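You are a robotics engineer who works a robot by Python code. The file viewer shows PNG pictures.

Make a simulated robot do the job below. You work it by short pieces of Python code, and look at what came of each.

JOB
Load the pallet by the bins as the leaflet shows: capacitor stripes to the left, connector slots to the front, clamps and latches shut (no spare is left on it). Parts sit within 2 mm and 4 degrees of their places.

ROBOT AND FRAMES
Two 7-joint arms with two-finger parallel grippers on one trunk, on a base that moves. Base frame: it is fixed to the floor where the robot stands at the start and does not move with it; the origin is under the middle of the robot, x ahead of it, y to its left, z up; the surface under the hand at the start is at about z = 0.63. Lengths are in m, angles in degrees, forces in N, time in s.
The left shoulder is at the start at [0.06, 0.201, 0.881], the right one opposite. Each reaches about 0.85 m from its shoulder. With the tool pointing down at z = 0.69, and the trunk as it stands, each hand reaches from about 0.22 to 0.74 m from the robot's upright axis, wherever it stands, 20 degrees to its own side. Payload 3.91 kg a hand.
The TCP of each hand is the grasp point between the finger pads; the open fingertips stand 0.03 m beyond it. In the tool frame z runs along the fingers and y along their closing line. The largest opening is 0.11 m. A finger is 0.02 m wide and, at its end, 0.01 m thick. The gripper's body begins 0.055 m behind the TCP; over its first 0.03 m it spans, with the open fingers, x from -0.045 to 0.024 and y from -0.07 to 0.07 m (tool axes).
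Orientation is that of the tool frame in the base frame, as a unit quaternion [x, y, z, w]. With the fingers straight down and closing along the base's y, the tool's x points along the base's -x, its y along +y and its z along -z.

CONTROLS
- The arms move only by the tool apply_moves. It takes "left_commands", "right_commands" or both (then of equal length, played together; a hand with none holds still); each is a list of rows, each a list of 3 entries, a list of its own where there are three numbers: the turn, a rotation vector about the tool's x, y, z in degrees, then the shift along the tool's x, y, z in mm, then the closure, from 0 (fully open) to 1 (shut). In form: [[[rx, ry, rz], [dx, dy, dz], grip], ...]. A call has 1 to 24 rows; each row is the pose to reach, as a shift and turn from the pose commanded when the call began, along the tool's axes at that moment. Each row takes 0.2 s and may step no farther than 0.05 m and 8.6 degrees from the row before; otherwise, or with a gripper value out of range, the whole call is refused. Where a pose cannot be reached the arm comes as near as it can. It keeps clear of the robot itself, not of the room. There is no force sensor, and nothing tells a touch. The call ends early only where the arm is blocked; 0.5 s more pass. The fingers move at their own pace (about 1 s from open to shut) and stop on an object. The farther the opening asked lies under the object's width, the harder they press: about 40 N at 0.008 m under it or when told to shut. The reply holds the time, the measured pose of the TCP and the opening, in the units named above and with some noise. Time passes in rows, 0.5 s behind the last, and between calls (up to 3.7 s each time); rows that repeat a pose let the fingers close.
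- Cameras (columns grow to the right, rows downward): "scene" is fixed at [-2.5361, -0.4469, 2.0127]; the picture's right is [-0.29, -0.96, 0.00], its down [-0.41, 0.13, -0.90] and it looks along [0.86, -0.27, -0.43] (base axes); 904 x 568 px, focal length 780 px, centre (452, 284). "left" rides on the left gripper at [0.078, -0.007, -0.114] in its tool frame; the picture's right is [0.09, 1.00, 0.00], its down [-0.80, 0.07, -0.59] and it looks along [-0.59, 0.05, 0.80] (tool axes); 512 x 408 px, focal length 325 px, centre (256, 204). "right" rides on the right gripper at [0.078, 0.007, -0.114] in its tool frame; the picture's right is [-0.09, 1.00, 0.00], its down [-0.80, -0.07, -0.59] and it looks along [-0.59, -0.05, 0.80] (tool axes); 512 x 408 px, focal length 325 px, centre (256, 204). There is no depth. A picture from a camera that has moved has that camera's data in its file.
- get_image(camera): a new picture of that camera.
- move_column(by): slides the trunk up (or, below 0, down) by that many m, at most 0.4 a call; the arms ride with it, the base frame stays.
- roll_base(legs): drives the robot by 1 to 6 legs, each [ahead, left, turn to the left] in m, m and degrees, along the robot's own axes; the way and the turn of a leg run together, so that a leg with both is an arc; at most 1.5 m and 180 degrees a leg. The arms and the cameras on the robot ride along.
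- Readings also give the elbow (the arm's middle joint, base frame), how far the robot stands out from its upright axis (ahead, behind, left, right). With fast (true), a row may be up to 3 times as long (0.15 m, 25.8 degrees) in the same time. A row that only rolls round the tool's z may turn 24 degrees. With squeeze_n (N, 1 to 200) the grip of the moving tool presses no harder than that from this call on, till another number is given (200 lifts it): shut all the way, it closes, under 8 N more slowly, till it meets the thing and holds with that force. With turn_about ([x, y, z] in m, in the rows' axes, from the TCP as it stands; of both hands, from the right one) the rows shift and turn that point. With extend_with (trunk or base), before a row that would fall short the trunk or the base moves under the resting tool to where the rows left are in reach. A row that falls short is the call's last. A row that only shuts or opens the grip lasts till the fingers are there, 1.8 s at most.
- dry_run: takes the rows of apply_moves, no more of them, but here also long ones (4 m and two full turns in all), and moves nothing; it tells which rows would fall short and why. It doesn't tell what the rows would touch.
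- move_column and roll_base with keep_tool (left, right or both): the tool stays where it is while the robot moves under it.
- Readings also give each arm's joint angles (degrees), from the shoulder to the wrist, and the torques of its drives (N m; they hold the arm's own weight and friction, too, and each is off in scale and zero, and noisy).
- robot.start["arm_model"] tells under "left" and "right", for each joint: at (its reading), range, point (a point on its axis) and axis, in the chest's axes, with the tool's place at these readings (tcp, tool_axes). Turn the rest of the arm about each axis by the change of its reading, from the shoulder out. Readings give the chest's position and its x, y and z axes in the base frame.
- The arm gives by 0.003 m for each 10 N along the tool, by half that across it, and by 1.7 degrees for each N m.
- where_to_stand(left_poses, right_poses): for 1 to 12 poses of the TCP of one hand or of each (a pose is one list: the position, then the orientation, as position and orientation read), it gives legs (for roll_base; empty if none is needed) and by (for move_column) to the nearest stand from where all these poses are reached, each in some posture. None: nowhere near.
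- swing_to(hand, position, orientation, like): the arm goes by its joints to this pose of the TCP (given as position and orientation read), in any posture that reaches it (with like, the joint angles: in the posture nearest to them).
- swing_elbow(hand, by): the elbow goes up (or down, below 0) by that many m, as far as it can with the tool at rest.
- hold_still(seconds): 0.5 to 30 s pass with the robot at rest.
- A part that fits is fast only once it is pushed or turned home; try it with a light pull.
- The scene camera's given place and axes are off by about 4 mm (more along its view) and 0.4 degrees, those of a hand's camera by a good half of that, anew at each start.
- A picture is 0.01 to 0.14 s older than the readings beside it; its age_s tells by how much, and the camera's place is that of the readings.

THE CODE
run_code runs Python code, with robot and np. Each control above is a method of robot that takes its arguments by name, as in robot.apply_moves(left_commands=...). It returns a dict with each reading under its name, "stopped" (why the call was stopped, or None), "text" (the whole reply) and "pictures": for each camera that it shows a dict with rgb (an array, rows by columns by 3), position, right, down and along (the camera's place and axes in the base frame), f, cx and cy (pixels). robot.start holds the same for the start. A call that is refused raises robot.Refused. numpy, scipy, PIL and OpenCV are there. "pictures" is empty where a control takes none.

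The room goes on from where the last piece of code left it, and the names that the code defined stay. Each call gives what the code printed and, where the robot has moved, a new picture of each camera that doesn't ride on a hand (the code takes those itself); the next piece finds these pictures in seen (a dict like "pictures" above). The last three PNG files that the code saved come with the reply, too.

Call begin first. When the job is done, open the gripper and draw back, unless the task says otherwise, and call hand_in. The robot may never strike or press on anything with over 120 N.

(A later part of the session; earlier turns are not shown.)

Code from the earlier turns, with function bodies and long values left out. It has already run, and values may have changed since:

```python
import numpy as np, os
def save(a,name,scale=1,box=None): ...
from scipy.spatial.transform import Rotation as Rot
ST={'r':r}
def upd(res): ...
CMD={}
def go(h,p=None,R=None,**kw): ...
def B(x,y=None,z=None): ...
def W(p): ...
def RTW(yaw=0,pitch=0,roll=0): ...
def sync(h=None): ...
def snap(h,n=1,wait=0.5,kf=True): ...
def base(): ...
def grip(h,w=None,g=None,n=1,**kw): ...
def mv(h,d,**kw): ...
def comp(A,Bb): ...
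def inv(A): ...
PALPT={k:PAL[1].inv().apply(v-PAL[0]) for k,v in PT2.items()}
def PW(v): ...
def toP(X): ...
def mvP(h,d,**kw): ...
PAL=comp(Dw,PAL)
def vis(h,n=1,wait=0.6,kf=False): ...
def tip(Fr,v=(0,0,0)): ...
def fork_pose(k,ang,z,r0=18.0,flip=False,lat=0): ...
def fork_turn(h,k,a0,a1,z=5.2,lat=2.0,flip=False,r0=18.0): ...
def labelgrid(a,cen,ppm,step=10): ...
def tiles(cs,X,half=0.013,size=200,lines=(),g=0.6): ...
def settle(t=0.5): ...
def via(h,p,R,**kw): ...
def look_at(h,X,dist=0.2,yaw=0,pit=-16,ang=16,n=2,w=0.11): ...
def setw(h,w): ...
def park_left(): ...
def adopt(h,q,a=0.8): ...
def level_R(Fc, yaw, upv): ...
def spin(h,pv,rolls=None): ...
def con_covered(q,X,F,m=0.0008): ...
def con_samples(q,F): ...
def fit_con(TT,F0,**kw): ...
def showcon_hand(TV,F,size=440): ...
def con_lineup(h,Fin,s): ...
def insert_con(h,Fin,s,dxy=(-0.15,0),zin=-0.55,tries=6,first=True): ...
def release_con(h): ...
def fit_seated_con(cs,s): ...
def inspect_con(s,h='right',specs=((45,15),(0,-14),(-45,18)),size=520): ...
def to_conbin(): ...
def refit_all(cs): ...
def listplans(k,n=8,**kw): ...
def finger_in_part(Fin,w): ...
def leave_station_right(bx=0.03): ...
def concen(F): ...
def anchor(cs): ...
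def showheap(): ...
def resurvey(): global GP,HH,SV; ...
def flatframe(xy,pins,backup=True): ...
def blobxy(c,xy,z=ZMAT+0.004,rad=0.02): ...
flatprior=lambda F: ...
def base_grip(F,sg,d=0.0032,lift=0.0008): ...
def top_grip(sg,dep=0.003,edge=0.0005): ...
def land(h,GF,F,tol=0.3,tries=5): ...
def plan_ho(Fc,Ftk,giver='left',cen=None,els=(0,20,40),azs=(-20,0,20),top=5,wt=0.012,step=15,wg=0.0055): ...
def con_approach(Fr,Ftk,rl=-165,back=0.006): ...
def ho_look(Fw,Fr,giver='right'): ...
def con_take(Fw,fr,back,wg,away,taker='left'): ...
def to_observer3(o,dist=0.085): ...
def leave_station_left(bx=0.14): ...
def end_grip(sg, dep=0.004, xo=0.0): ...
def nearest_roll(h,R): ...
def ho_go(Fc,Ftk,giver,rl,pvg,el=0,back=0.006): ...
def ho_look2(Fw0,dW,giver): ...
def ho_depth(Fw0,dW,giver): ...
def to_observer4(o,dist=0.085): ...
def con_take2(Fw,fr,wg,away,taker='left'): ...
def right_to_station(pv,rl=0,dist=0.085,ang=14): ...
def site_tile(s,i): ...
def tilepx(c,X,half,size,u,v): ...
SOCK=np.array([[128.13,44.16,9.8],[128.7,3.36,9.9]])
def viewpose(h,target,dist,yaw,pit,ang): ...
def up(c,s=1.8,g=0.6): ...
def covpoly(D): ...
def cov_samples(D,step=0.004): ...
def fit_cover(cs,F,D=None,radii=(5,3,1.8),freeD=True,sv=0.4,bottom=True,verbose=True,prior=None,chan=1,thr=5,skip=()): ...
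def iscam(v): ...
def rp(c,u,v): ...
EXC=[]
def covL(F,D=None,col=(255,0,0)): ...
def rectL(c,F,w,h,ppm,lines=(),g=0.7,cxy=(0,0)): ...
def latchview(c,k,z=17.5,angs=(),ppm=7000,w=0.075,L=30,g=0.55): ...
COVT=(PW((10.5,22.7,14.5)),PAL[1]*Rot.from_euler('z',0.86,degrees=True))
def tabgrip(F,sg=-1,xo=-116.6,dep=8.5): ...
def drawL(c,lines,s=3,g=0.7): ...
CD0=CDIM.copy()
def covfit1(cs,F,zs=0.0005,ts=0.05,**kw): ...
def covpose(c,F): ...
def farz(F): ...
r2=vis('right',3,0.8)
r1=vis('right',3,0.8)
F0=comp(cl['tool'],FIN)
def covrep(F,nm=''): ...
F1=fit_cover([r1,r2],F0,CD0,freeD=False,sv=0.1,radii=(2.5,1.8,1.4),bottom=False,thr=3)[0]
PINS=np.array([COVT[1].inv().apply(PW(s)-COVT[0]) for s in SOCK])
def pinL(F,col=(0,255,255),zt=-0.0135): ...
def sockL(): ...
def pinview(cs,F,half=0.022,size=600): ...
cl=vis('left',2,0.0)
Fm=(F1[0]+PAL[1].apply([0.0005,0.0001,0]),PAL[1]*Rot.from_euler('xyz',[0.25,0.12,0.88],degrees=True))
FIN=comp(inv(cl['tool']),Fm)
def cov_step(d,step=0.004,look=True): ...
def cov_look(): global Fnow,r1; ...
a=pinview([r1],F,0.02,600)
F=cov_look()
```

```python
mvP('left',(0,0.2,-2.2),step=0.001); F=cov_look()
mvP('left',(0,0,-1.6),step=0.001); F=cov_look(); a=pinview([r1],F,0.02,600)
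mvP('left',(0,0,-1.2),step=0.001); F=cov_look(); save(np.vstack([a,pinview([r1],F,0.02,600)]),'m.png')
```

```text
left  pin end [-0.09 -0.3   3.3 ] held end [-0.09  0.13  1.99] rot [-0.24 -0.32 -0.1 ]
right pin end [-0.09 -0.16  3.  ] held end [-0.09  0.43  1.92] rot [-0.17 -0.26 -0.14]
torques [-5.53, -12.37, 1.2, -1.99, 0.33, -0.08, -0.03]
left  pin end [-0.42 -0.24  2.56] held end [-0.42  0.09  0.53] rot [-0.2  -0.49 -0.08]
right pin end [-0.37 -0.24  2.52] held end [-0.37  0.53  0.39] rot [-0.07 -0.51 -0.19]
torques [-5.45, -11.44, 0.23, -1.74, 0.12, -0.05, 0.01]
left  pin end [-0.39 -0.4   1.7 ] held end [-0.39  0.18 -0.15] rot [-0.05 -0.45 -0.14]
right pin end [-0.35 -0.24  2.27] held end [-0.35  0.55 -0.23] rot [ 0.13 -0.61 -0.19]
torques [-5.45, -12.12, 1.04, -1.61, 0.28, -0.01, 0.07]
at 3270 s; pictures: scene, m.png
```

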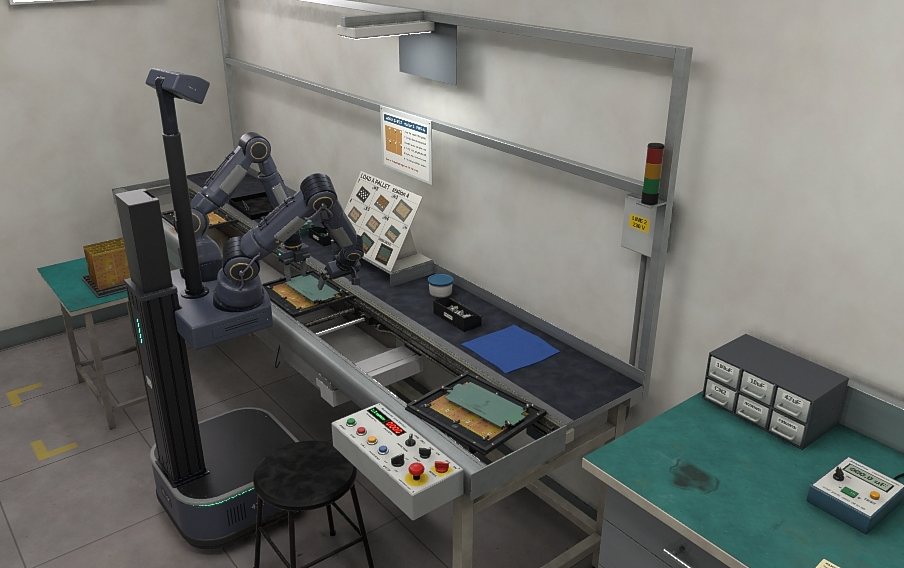

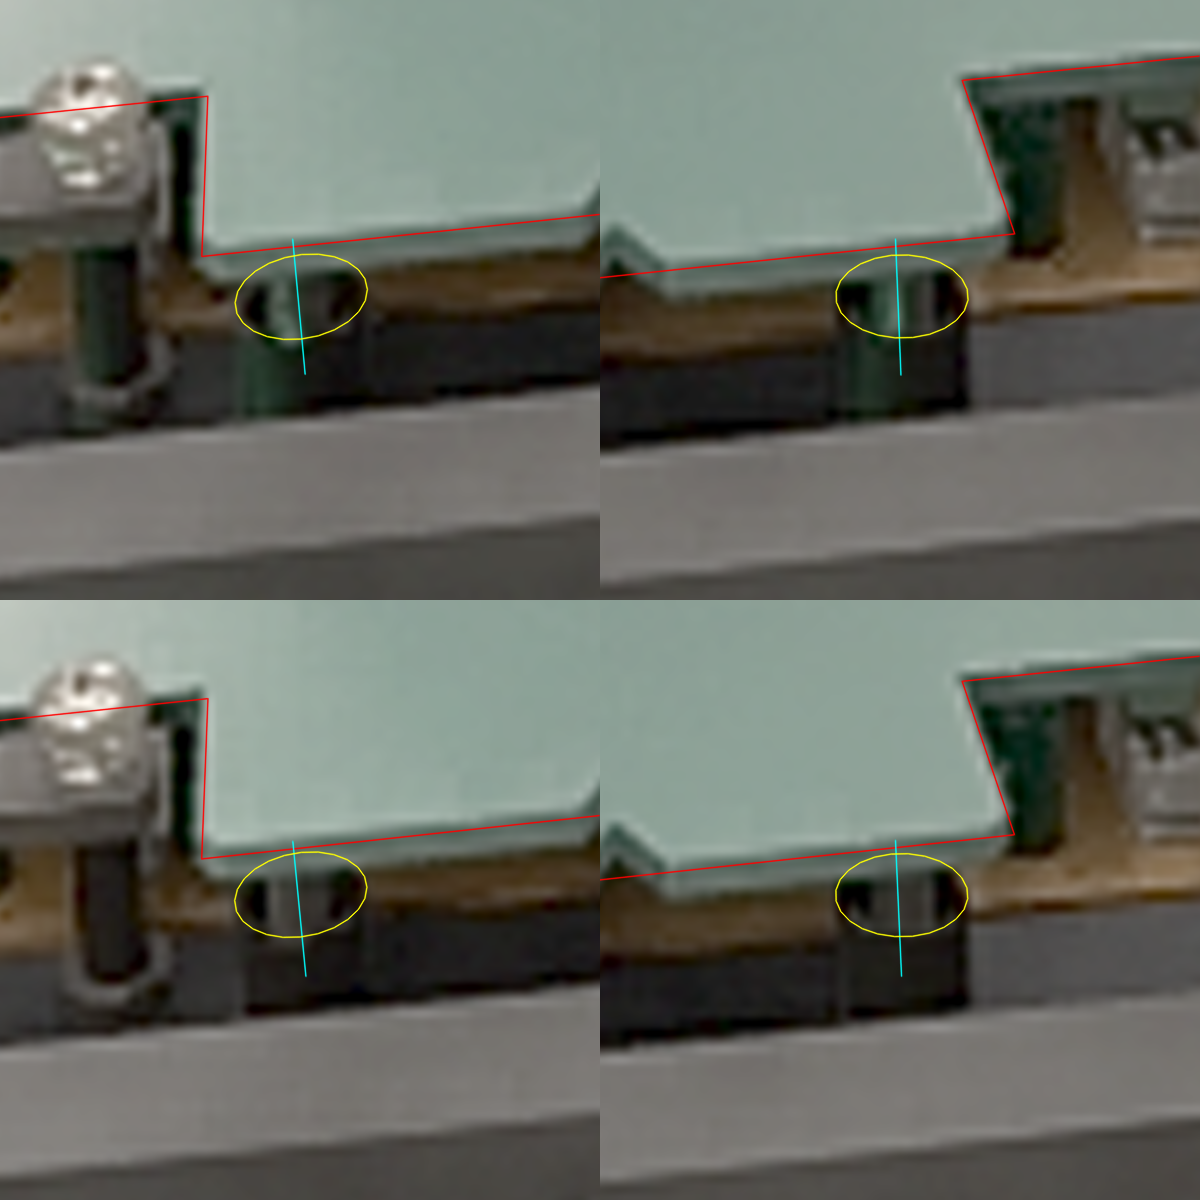

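```python
mvP('left',(-0.7,0,0.4),step=0.001); F=cov_look(); a=pinview([r1],F,0.02,600)
save(np.vstack([a,np.hstack([drawL(r1,[],3,0.55)[750:1150,400:1200],np.zeros((400,400,3),np.uint8)])]),'m.png')
```

```text
left  pin end [-0.49 -0.28  1.04] held end [-0.49  0.31 -0.1 ] rot [-0.16 -0.28 -0.14]
right pin end [-0.48 -0.02  1.58] held end [-0.48  0.75 -0.14] rot [ 0.12 -0.42 -0.19]
torques [-4.13, -11.38, -0.46, -1.86, 0.04, -0.02, 0.0]
at 3271 s; pictures: scene, m.png
```

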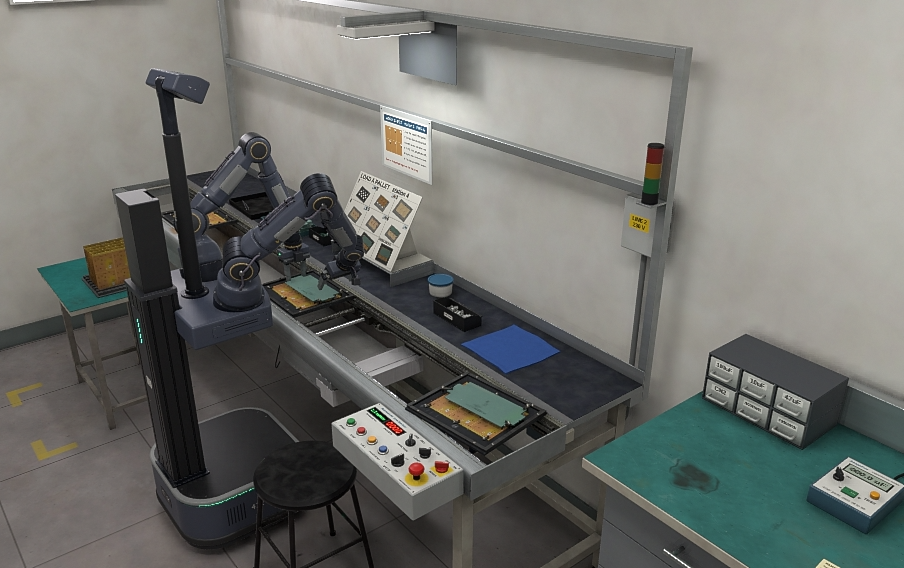

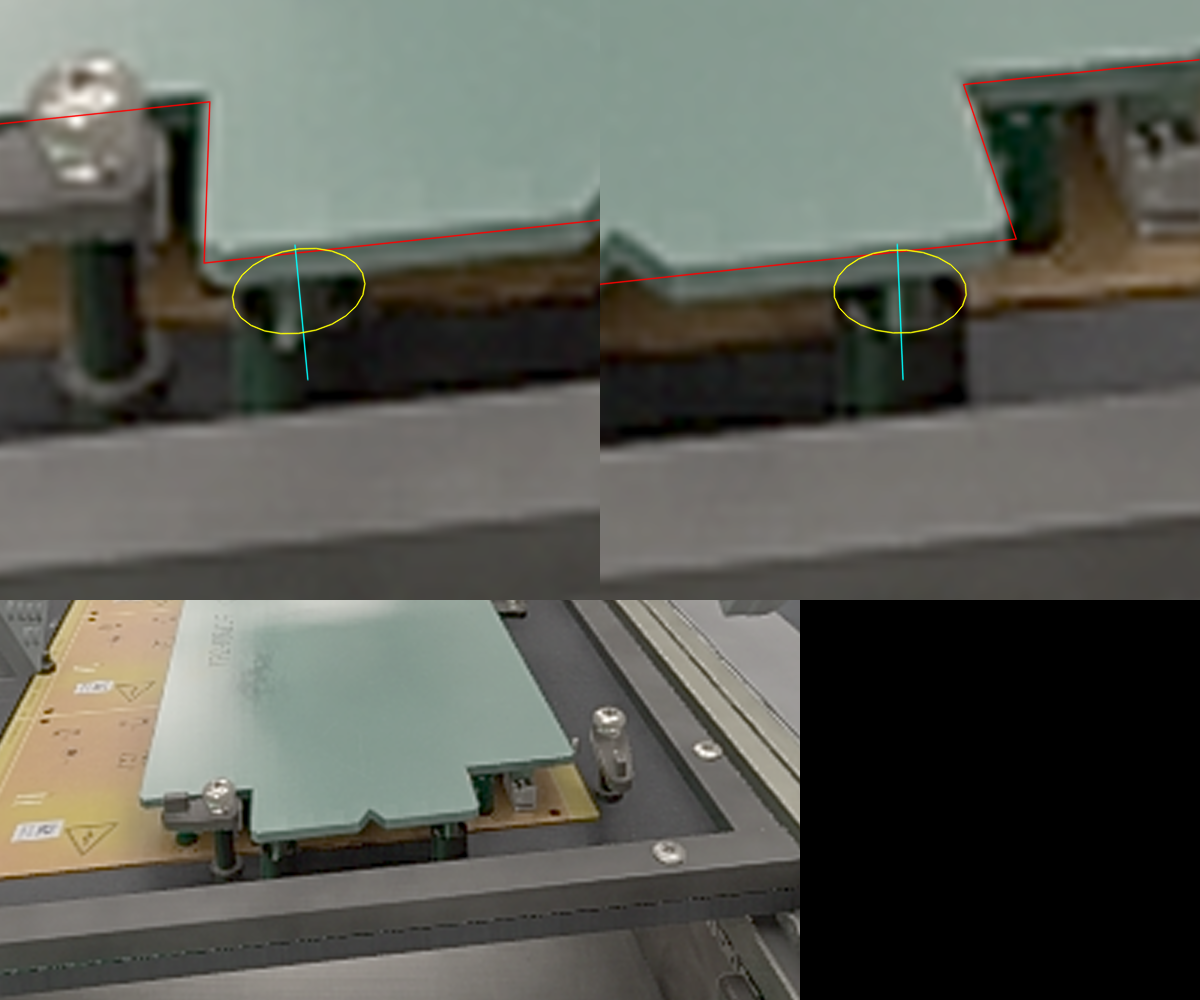

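```python
mvP('left',(-0.4,-0.7,0.0),step=0.001); F=cov_look()
settle(1.5); F=cov_look(); save(pinview([r1],F,0.02,600),'m.png')
```

```text
left  pin end [-0.66 -0.64 -0.2 ] held end [-0.66 -0.7   0.01] rot [0.05 0.05 0.01]
right pin end [-0.66 -0.53  0.66] held end [-0.66 -0.5  -0.04] rot [ 0.27 -0.17 -0.01]
torques [-4.26, -11.51, -0.42, -0.78, 0.05, 0.34, -0.05]
left  pin end [-0.68 -0.88 -0.37] held end [-0.68 -0.68  0.02] rot [-0.14  0.09 -0.05]
right pin end [-0.67 -0.61  0.82] held end [-0.67 -0.49 -0.03] rot [ 0.21 -0.21 -0.03]
torques [-4.19, -11.71, -0.1, -1.31, 0.03, 0.2, -0.06]
at 3274 s; pictures: scene, m.png
```

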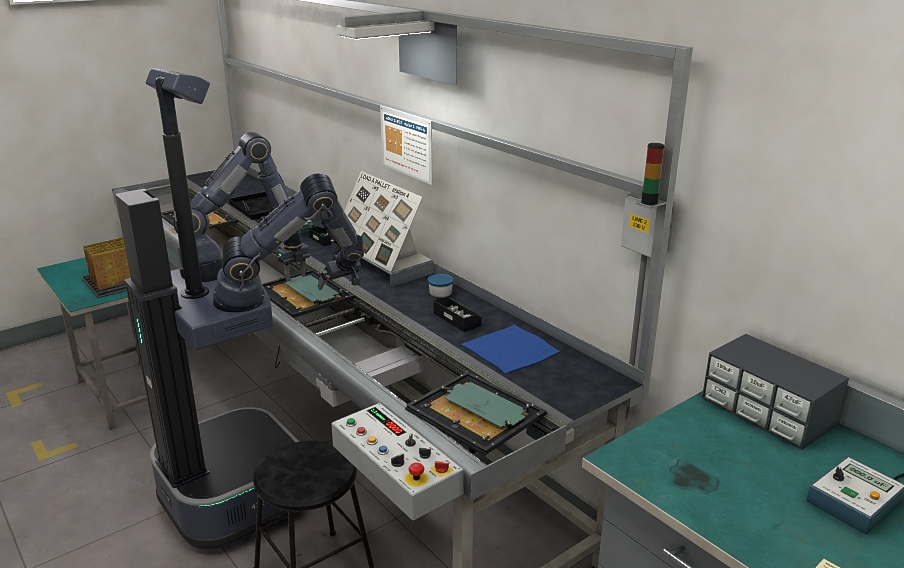

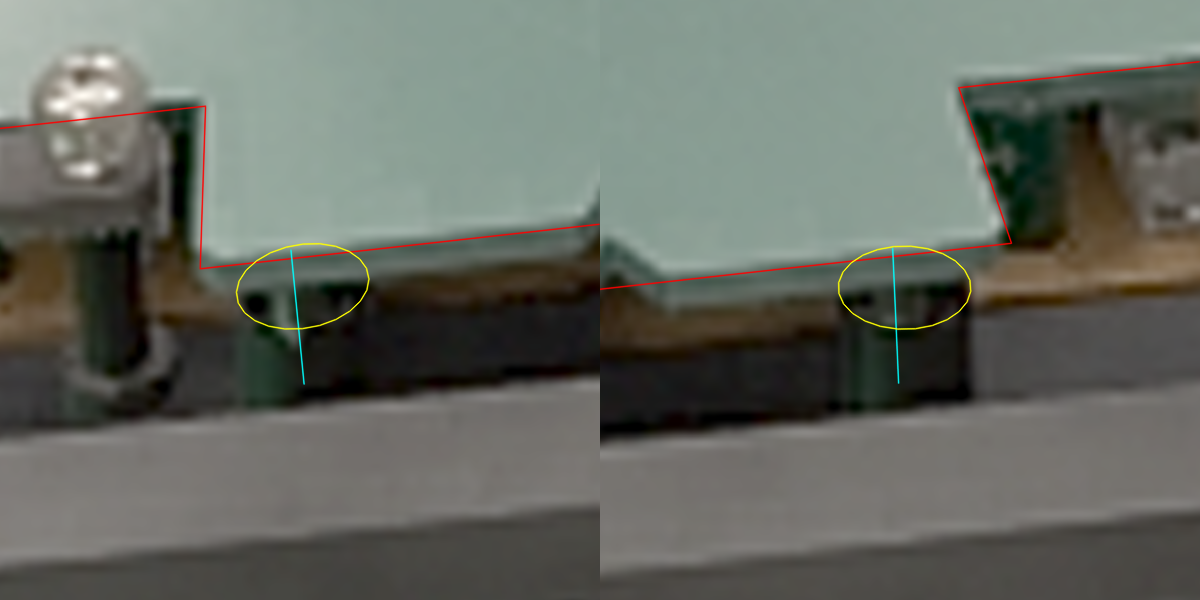

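```python
grip('left',0.064); settle(1.0); r1b=vis('right',3,0.0)
mvP('left',(-1.0,0,3),step=0.002); mvP('left',(0,0,25),step=0.005); mvP('left',(0,0,40),step=0.015); setw('left',0.11)
r1=vis('right',3,0.3); l1=vis('left',3,0.0)
F=fit_cover([r1,l1],Fnow,CD0,freeD=False,sv=0.1,radii=(2.5,1.8,1.4),bottom=False,thr=3)[0]; covrep(F,'released')
save(pinview([r1],F,0.02,600),'m.png'); save(drawL(l1,covL(F),2.6),'m2.png')
```

```text
left width 0.0639 None
left width 0.1096 None
n [144  53] res 0.14 bias 0.15 centre [140.5 690.9 773.5] rot [ 0.29 -0.16  1.25] dims [105.    55.   123.   -26.75  26.75   0.  ] shifts [[-0.0, 0.1, -0.1], [0.0, -0.1, 0.1]]
released pin end [-5.05 -0.5  -0.42] held end [-5.04 -0.84 -1.49] rot [ 0.35 -0.26  0.08]
at 3281 s; pictures: scene, m.png, m2.png
```

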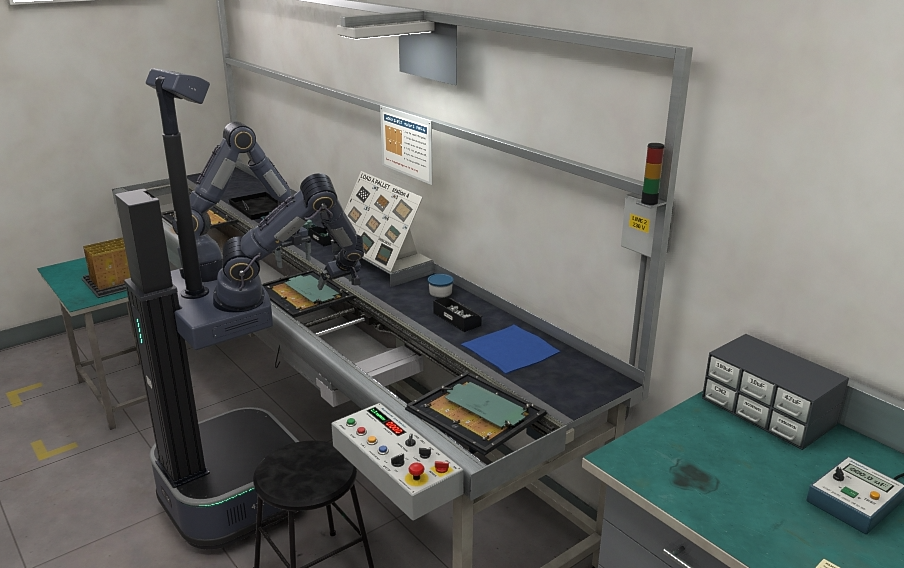

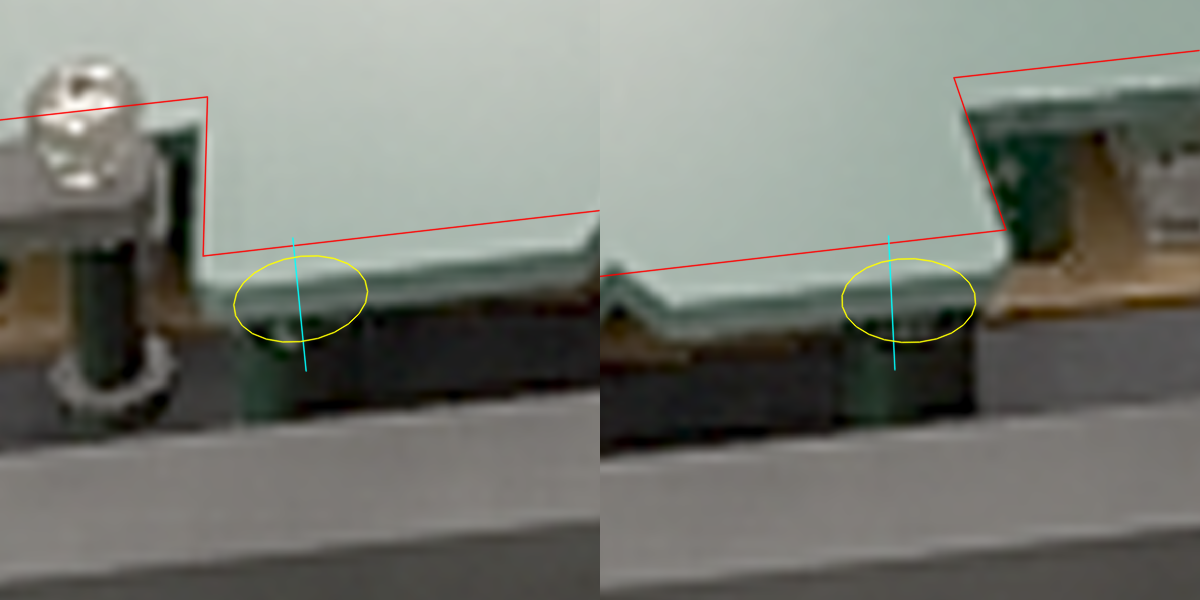

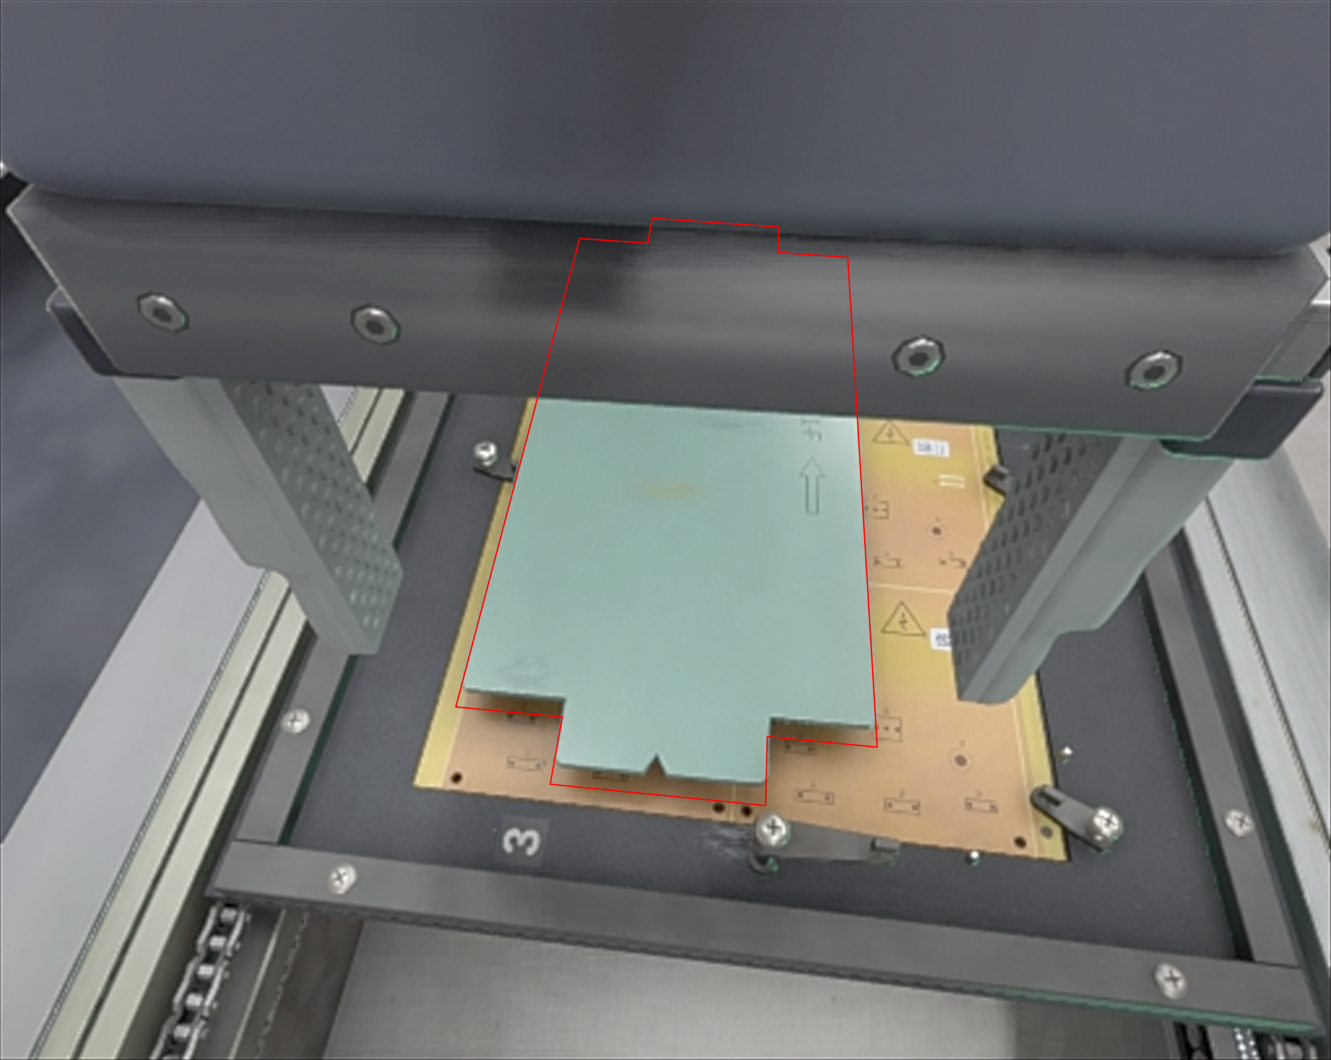

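```python
park_left()
mv('right',(0.06,0,0.08),step=0.015); mv('right',(0.04,0,0.08),step=0.02); print(ST['r']['right_joint angles'],W(CMD['right'][0]))
b=base(); Rp=RTW(45,0); pp=B(b[0]+0.30,b[1]+0.42,1.06)
res=upd(robot.swing_to(hand='right',position=list(map(float,pp)),orientation=list(map(float,Rp.as_quat())),like=[10,30,0,100,0,50,-40])); settle(); sync(); print(res['stopped'],ST['r']['right_joint angles'],W(CMD['right'][0]))
```

```text
[10.7, 16.7, -8.4, 99.8, -159.3, -70.7, 63.2] [0.4315 0.6985 1.0369]
None [-5.3, 11.8, -10.3, 98.7, -19.1, 69.2, -43.0] [0.4832 0.6993 1.0596]
at 3293 s; pictures: scene
```

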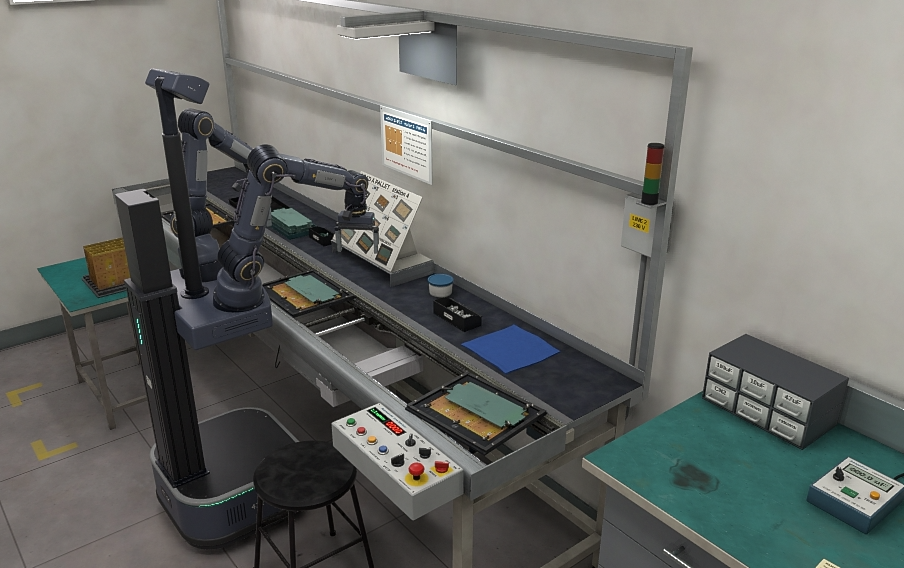

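```python
def cov_survey(h='right'):
    cs=[]
    for X,dist,yaw,pit,ang in (((95,5,10),0.26,45,5,20),((60,0,10),0.30,0,-8,22),((0,0,10),0.36,0,-5,22),((-60,0,10),0.28,0,-8,22),((-70,10,10),0.27,-50,8,20)):
        cs.append(look_at(h,PW(X),dist,yaw,pit,ang,3))
    return cs
CS=cov_survey(); print([len(c.get('e',[])) for c in CS])
F0=(COVT[0]+PAL[1].apply([-0.0005,-0.0005,-0.0005]),COVT[1])
FC_,_,CS2=fit_cover(CS+[l1,r1],F0,CD0,freeD=False,sv=0.1,radii=(2.5,1.8,1.4),thr=3); covrep(FC_); print(toP(FC_[0]).round(2))
Fz=(PW((0,0,14.0)),PAL[1]); save(labelgrid(rectL(CS[2],Fz,0.32,0.25,5000,covL(FC_)),(0,0),5000,20),'m.png')
save(np.hstack([rectL(CS[0],Fz,0.10,0.15,7000,covL(FC_),cxy=(0.105,0.03)),rectL(CS[4],Fz,0.10,0.15,7000,covL(FC_),cxy=(-0.105,0.02))]),'m2.png')
```

```text
[31, 44, 42, 43, 29]
n [ 87 146 159 144 116  78 168] res 0.13 bias -0.11 centre [145.4 691.  774.7] rot [0.04 0.1  1.22] dims [105.    55.   123.   -26.75  26.75   0.  ] shifts [[-0.0, -0.0, -0.1], [0.1, 0.1, -0.1], [0.1, 0.0, 0.1], [-0.0, -0.1, -0.1], [0.1, -0.0, 0.0], [-0.0, -0.1, 0.2], [-0.1, 0.1, -0.0]]
 pin end [-0.16 -0.51  0.26] held end [-0.16 -0.73  0.26] rot [0.1  0.   0.05]
[10.34 22.08 14.76]
at 3306 s; pictures: scene, m.png, m2.png
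```

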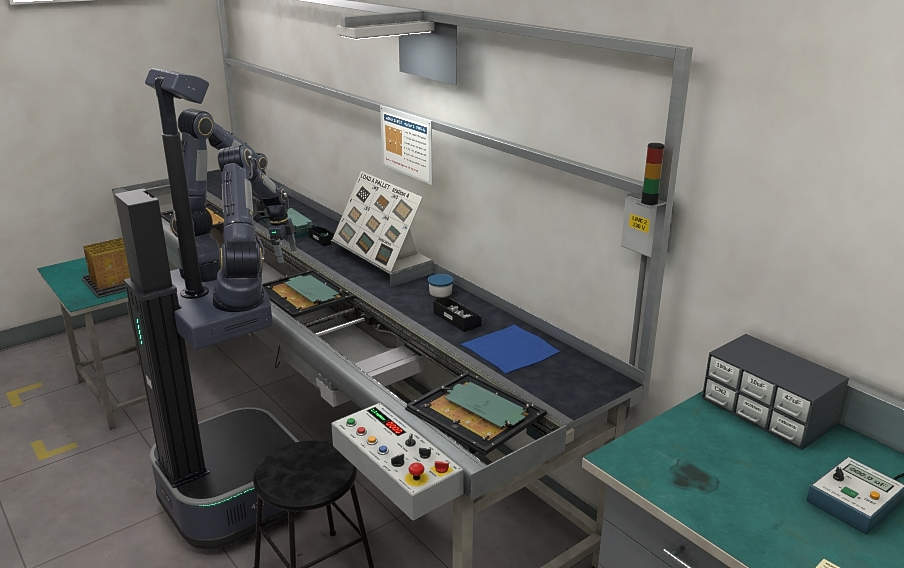

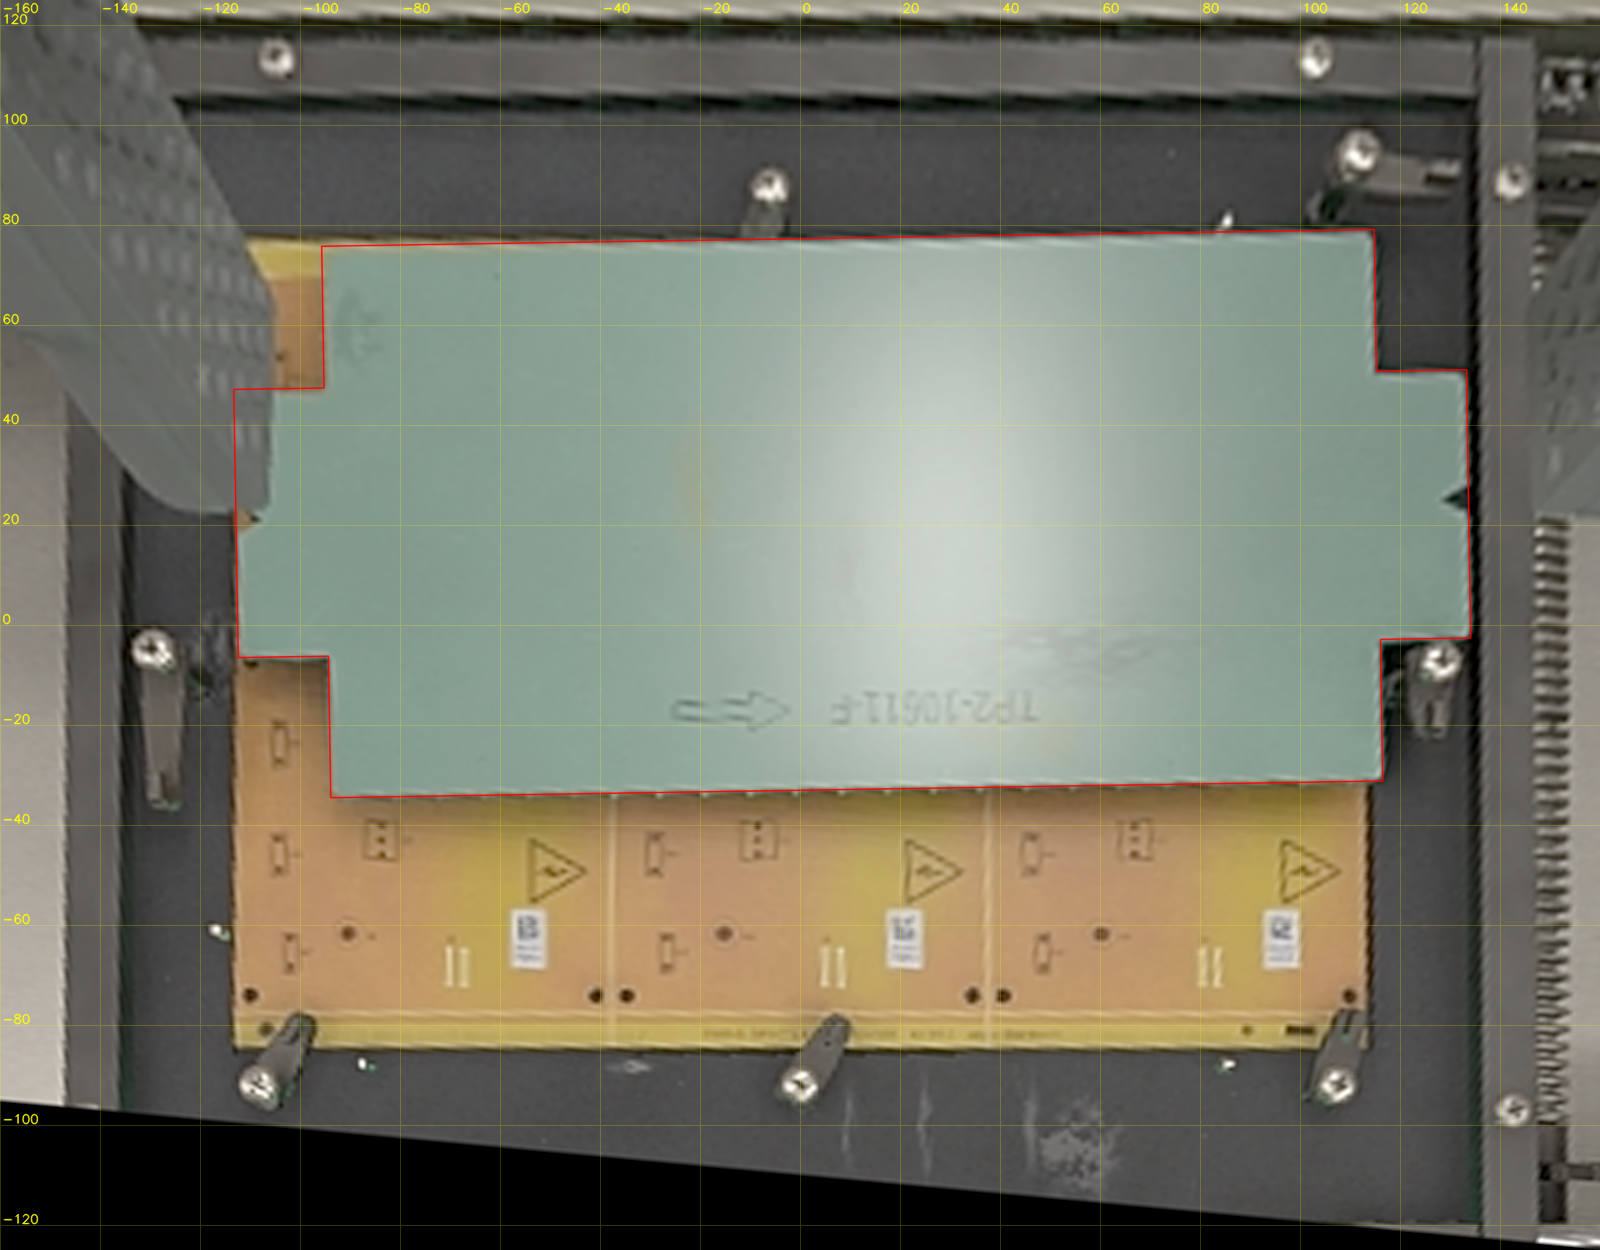

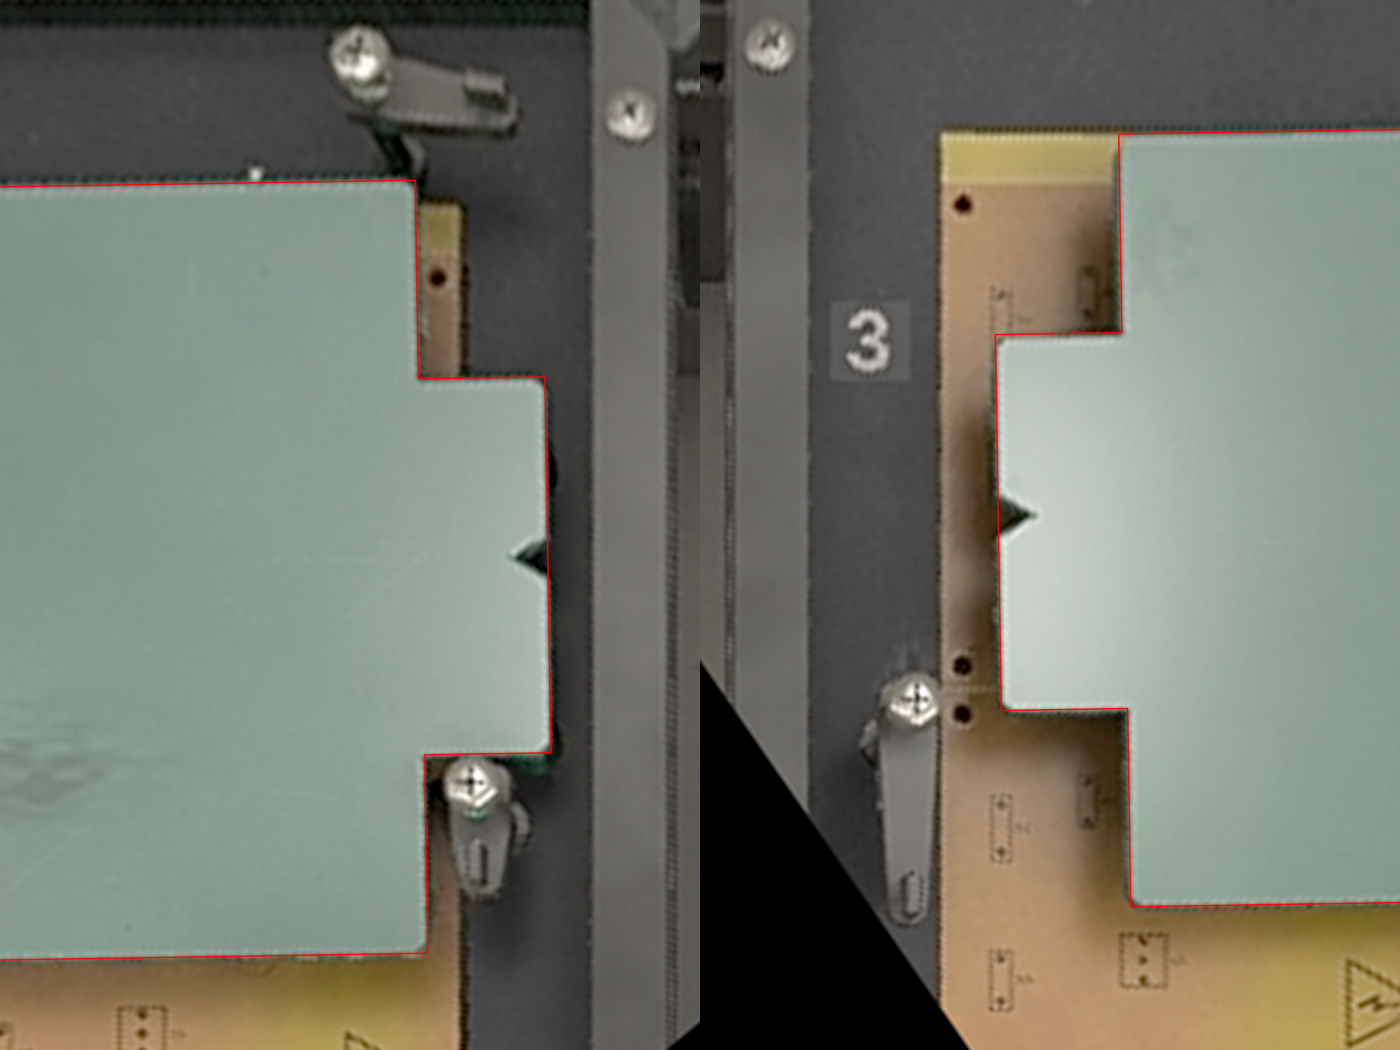

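```python
FEX2,_,EXC3=fit_cover(EXC,(FC_[0].copy(),FC_[1]),CD0,freeD=False,sv=0.1,radii=(2.5,1.8,1.4),thr=3,prior=lambda G:(PAL[1].inv()*G[1]).as_rotvec(degrees=True)[:2]/0.05); print('example',toP(FEX2[0]).round(2),(PAL[1].inv()*FEX2[1]).as_rotvec(degrees=True).round(2))
LAT={'lL':dict(L=29.5,a=270.0),'lR':dict(L=15.0,a=270.0),'lBR':dict(L=21.0,a=355.0)}
def latL(k,a=None,zb=15.0,zt=18.0,ztab=21.0,L=None):
    p=PALPT[k][:2]*1e3; a=np.radians(LAT[k]['a'] if a is None else a); L=L or LAT[k]['L']; u=np.array([np.cos(a),np.sin(a)]); v=np.array([-u[1],u[0]])
    out=[(0,4.2),(L-1,2.5),(L,1.3),(L,-1.3),(L-1,-2.5),(0,-4.2)]; P=lambda r,s,z:PW((*(p+u*r+v*s),z))
    return [([P(r,s,zt) for r,s in out],(255,0,0)),([P(r,s,zb) for r,s in out],(255,160,0)),([P(r,s,ztab) for r,s in ((L-6,1.1),(L-1,1.1),(L-1,-1.1),(L-6,-1.1),(L-6,1.1))],(0,255,255))]
def lat_tile(c,k,a=None,half=0.018,size=450,lines=True,g=0.5):
    aa=np.radians(LAT[k]['a'] if a is None else a); X=PW((*(PALPT[k][:2]*1e3+0.4*LAT[k]['L']*np.array([np.cos(aa),np.sin(aa)])),16))
    return tiles([c],X,half,size,latL(k,a) if lines else (),g=g)
rows=[[(r1,'lR'),(r2,'lR'),(CS[0],'lR'),(r1,'lBR')],[(CS[0],'lBR'),(l1,'lL'),(CS[4],'lL'),(CS[3],'lL')]]
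save(np.vstack([np.hstack([lat_tile(c,k,lines=l) for c,k in r]) for r in rows for l in (True,False)]),'m.png')
```

```text
n [122 106  94 113] res 0.12 bias 0.06 centre [145.5 691.8 773.7] rot [-0.1  -0.06  1.18] dims [105.    55.   123.   -26.75  26.75   0.  ] shifts [[-0.0, 0.1, 0.1], [-0.0, 0.1, 0.0], [0.0, 0.0, -0.1], [0.0, -0.2, 0.0]]
example [10.49 22.93 13.74] [-0.05 -0.16  0.88]
at 3306 s; pictures: m.png
```

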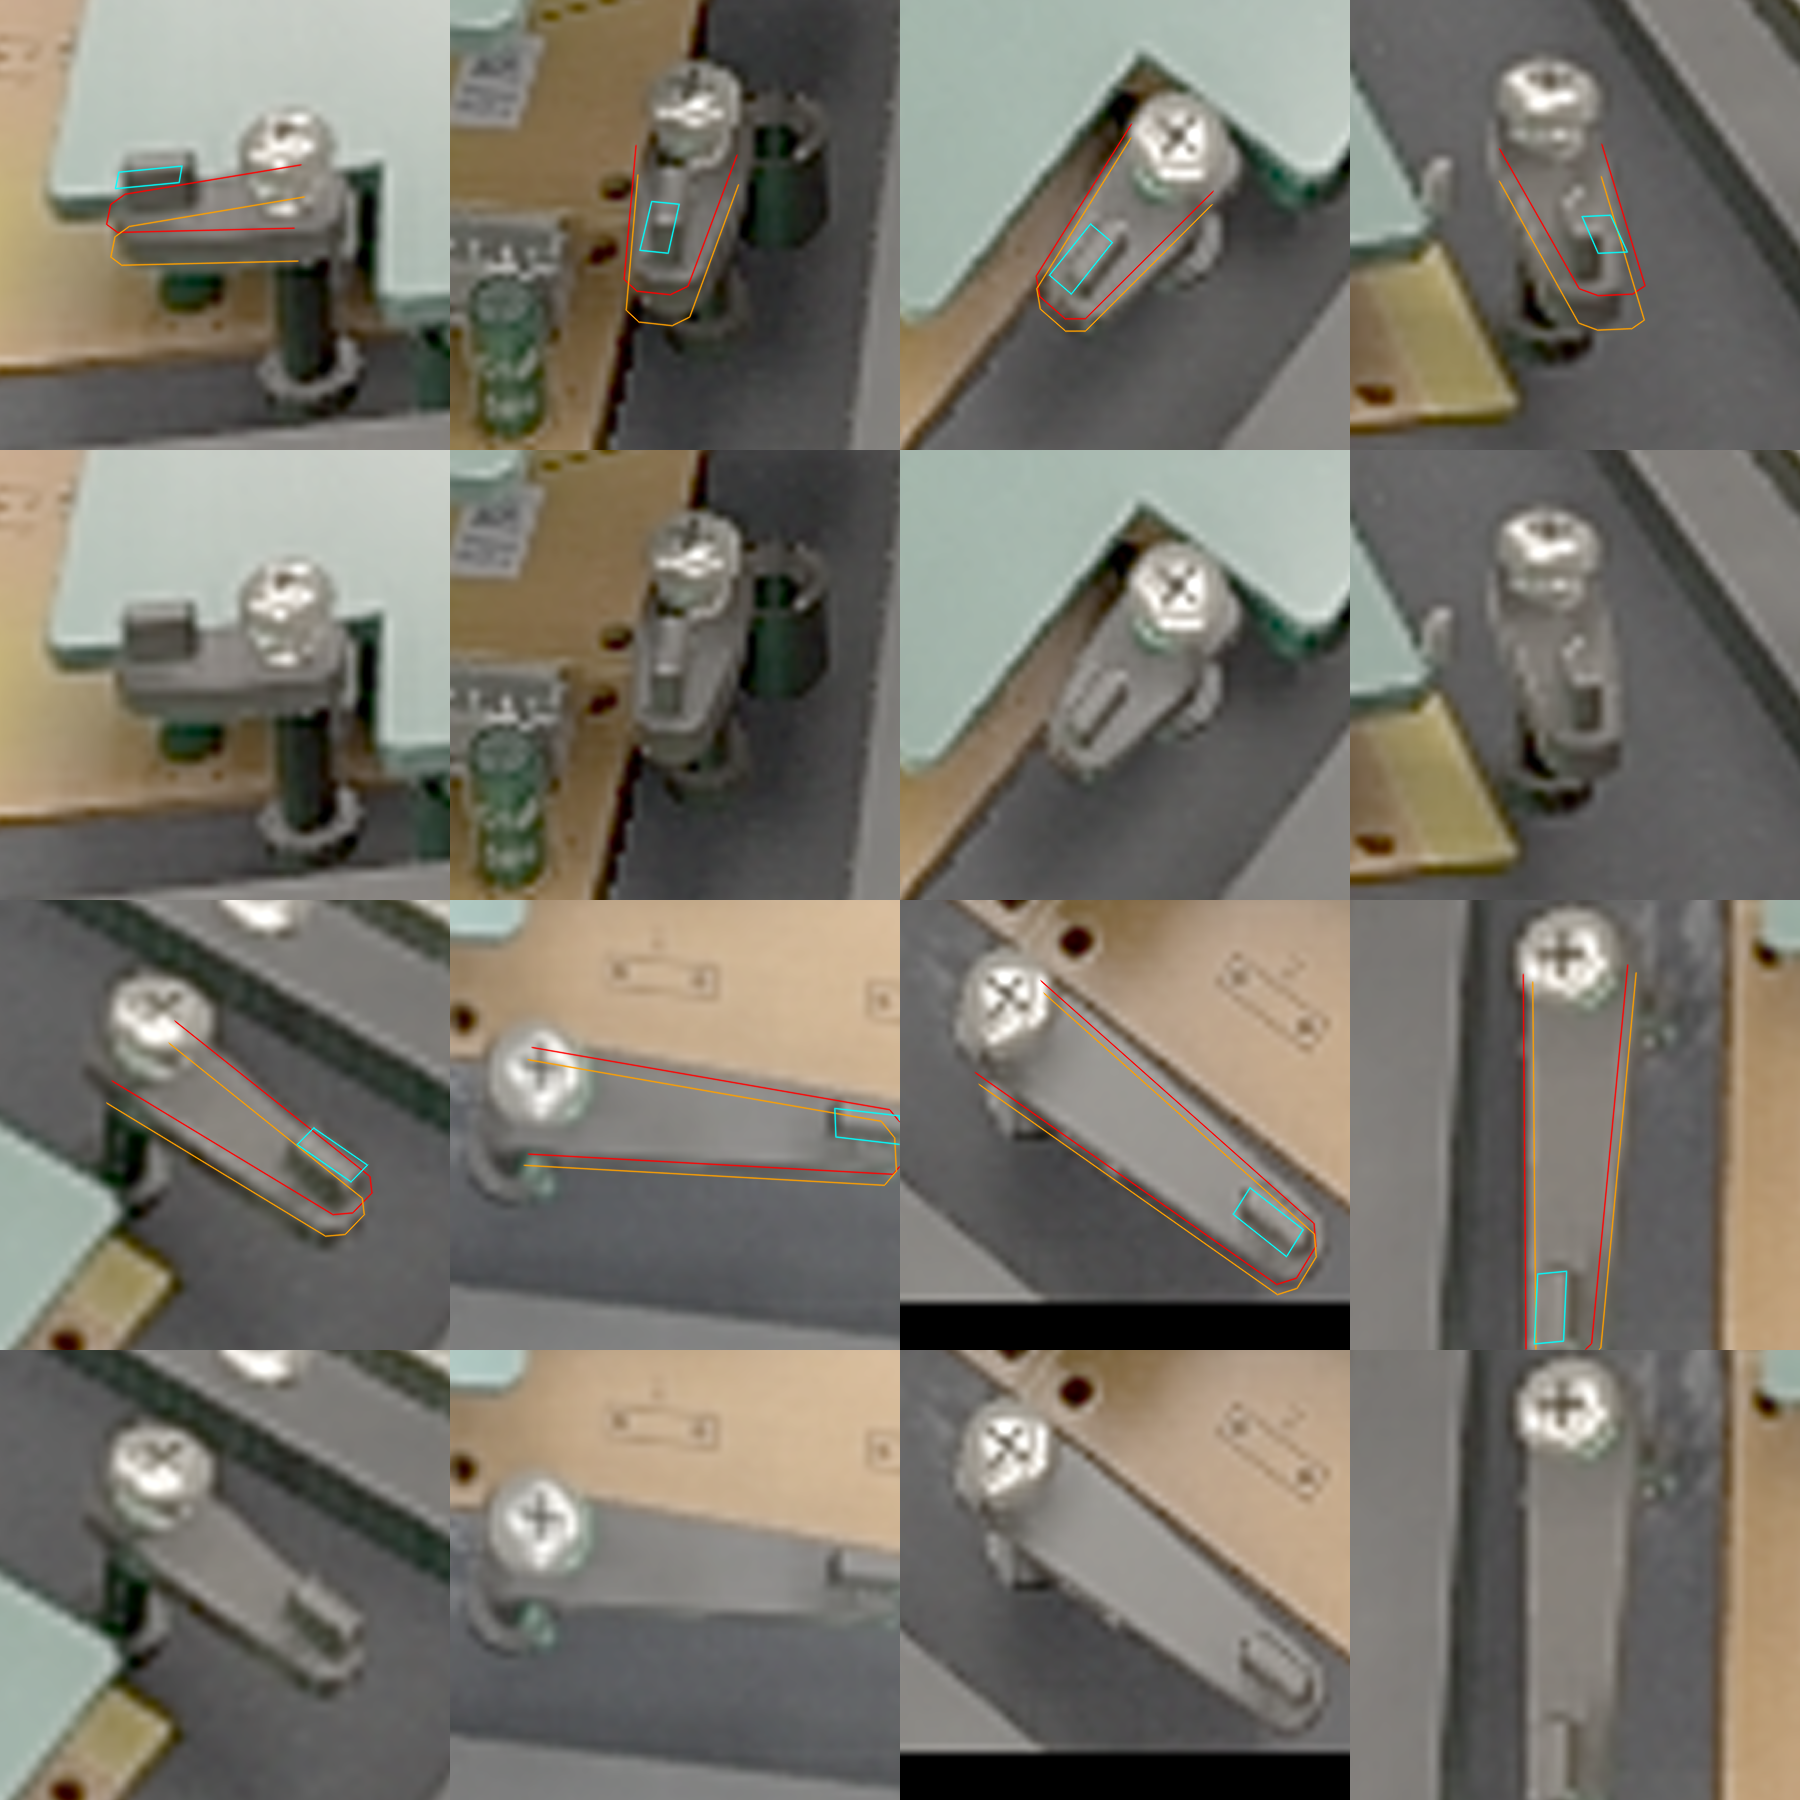

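```python
LAT['lR'].update(a=273.0,L=14.5); LAT['lBR'].update(a=350.0); LAT['lL'].update(a=271.0)
def lat_down(h,k,ang,r0,z=18.5,w=0.007,flip=True):
    F=fork_pose(k,ang,z+45,r0,flip); via(h,*F,step=0.025,astep=6); setw(h,w); snap(h)
    go(h,*fork_pose(k,ang,z+10,r0,flip),step=0.01); c=vis(h,2,kf=True); print('vis-cmd',(toP(tip(c['tool']))-toP(tip(CMD[h]))).round(2),len(c.get('e',[]))); c0=c
    go(h,*fork_pose(k,ang,z,r0,flip),step=0.003); c=vis(h,2); print('tip',toP(tip(c['tool'])).round(2),'want',toP(tip(CMD[h])).round(2),c['w'],len(c.get('e',[])))
    save(np.hstack([lat_tile(q,k,ang,0.022,600) for q in (c0,c)]),'m.png'); return c
c=lat_down('right','lR',273,18.0)
```

```text
right width 0.0065 None
vis-cmd [ 0.81 -1.07  0.58] 23
tip [125.01 -28.67  19.17] want [124.64 -27.47  18.5 ] 0.0065 23
at 3314 s; pictures: scene, m.png
```

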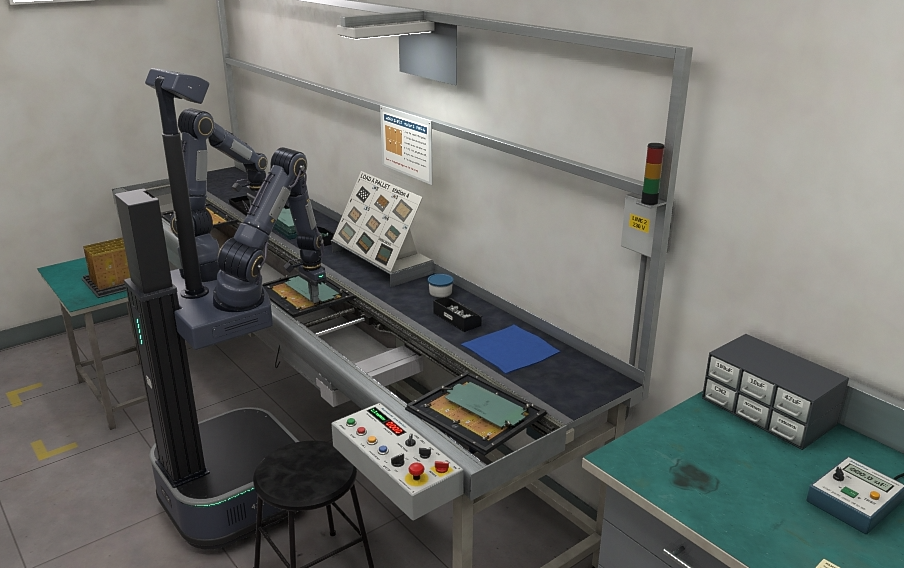

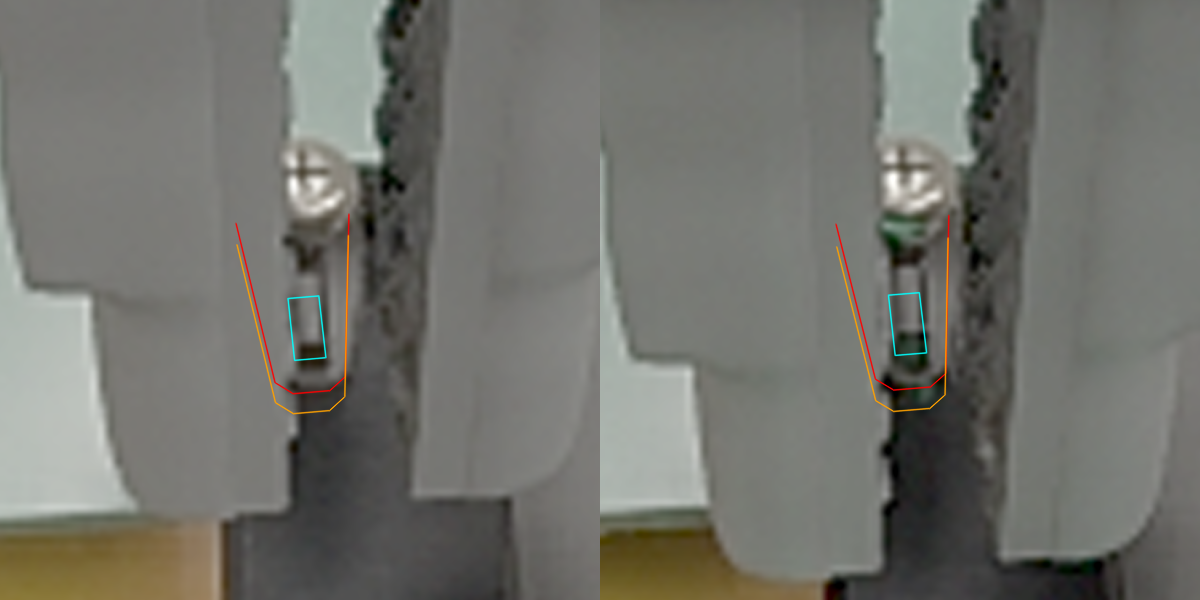

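```python
h='right'; adopt(h,c,0.9); go(h,*fork_pose('lR',273,18.4,16.8,True),step=0.002)
def lat_turn(h,k,a0,a1,r0,z=18.4,lat=2.2,flip=True):
    c=fork_turn(h,k,a0,a1,z=z,lat=lat,flip=flip,r0=r0); return c
c1=lat_turn(h,'lR',273,255,16.8); c2=lat_turn(h,'lR',255,238,16.8)
save(np.hstack([lat_tile(q,'lR',a,0.022,600) for q,a in ((c1,255),(c2,238))]),'m.png')
```

```text
255 tip err [ 0.25 -0.21  0.71] [-0.38  0.33 -0.04] [-6.54, -13.04, -0.04, -2.63, 0.04, -0.23, -0.1]
238 tip err [ 0.54 -0.34  0.44] [ 0.47  0.79 -0.29] [-6.11, -13.63, -0.63, -4.14, -0.06, -0.65, -0.12]
at 3320 s; pictures: scene, m.png
```

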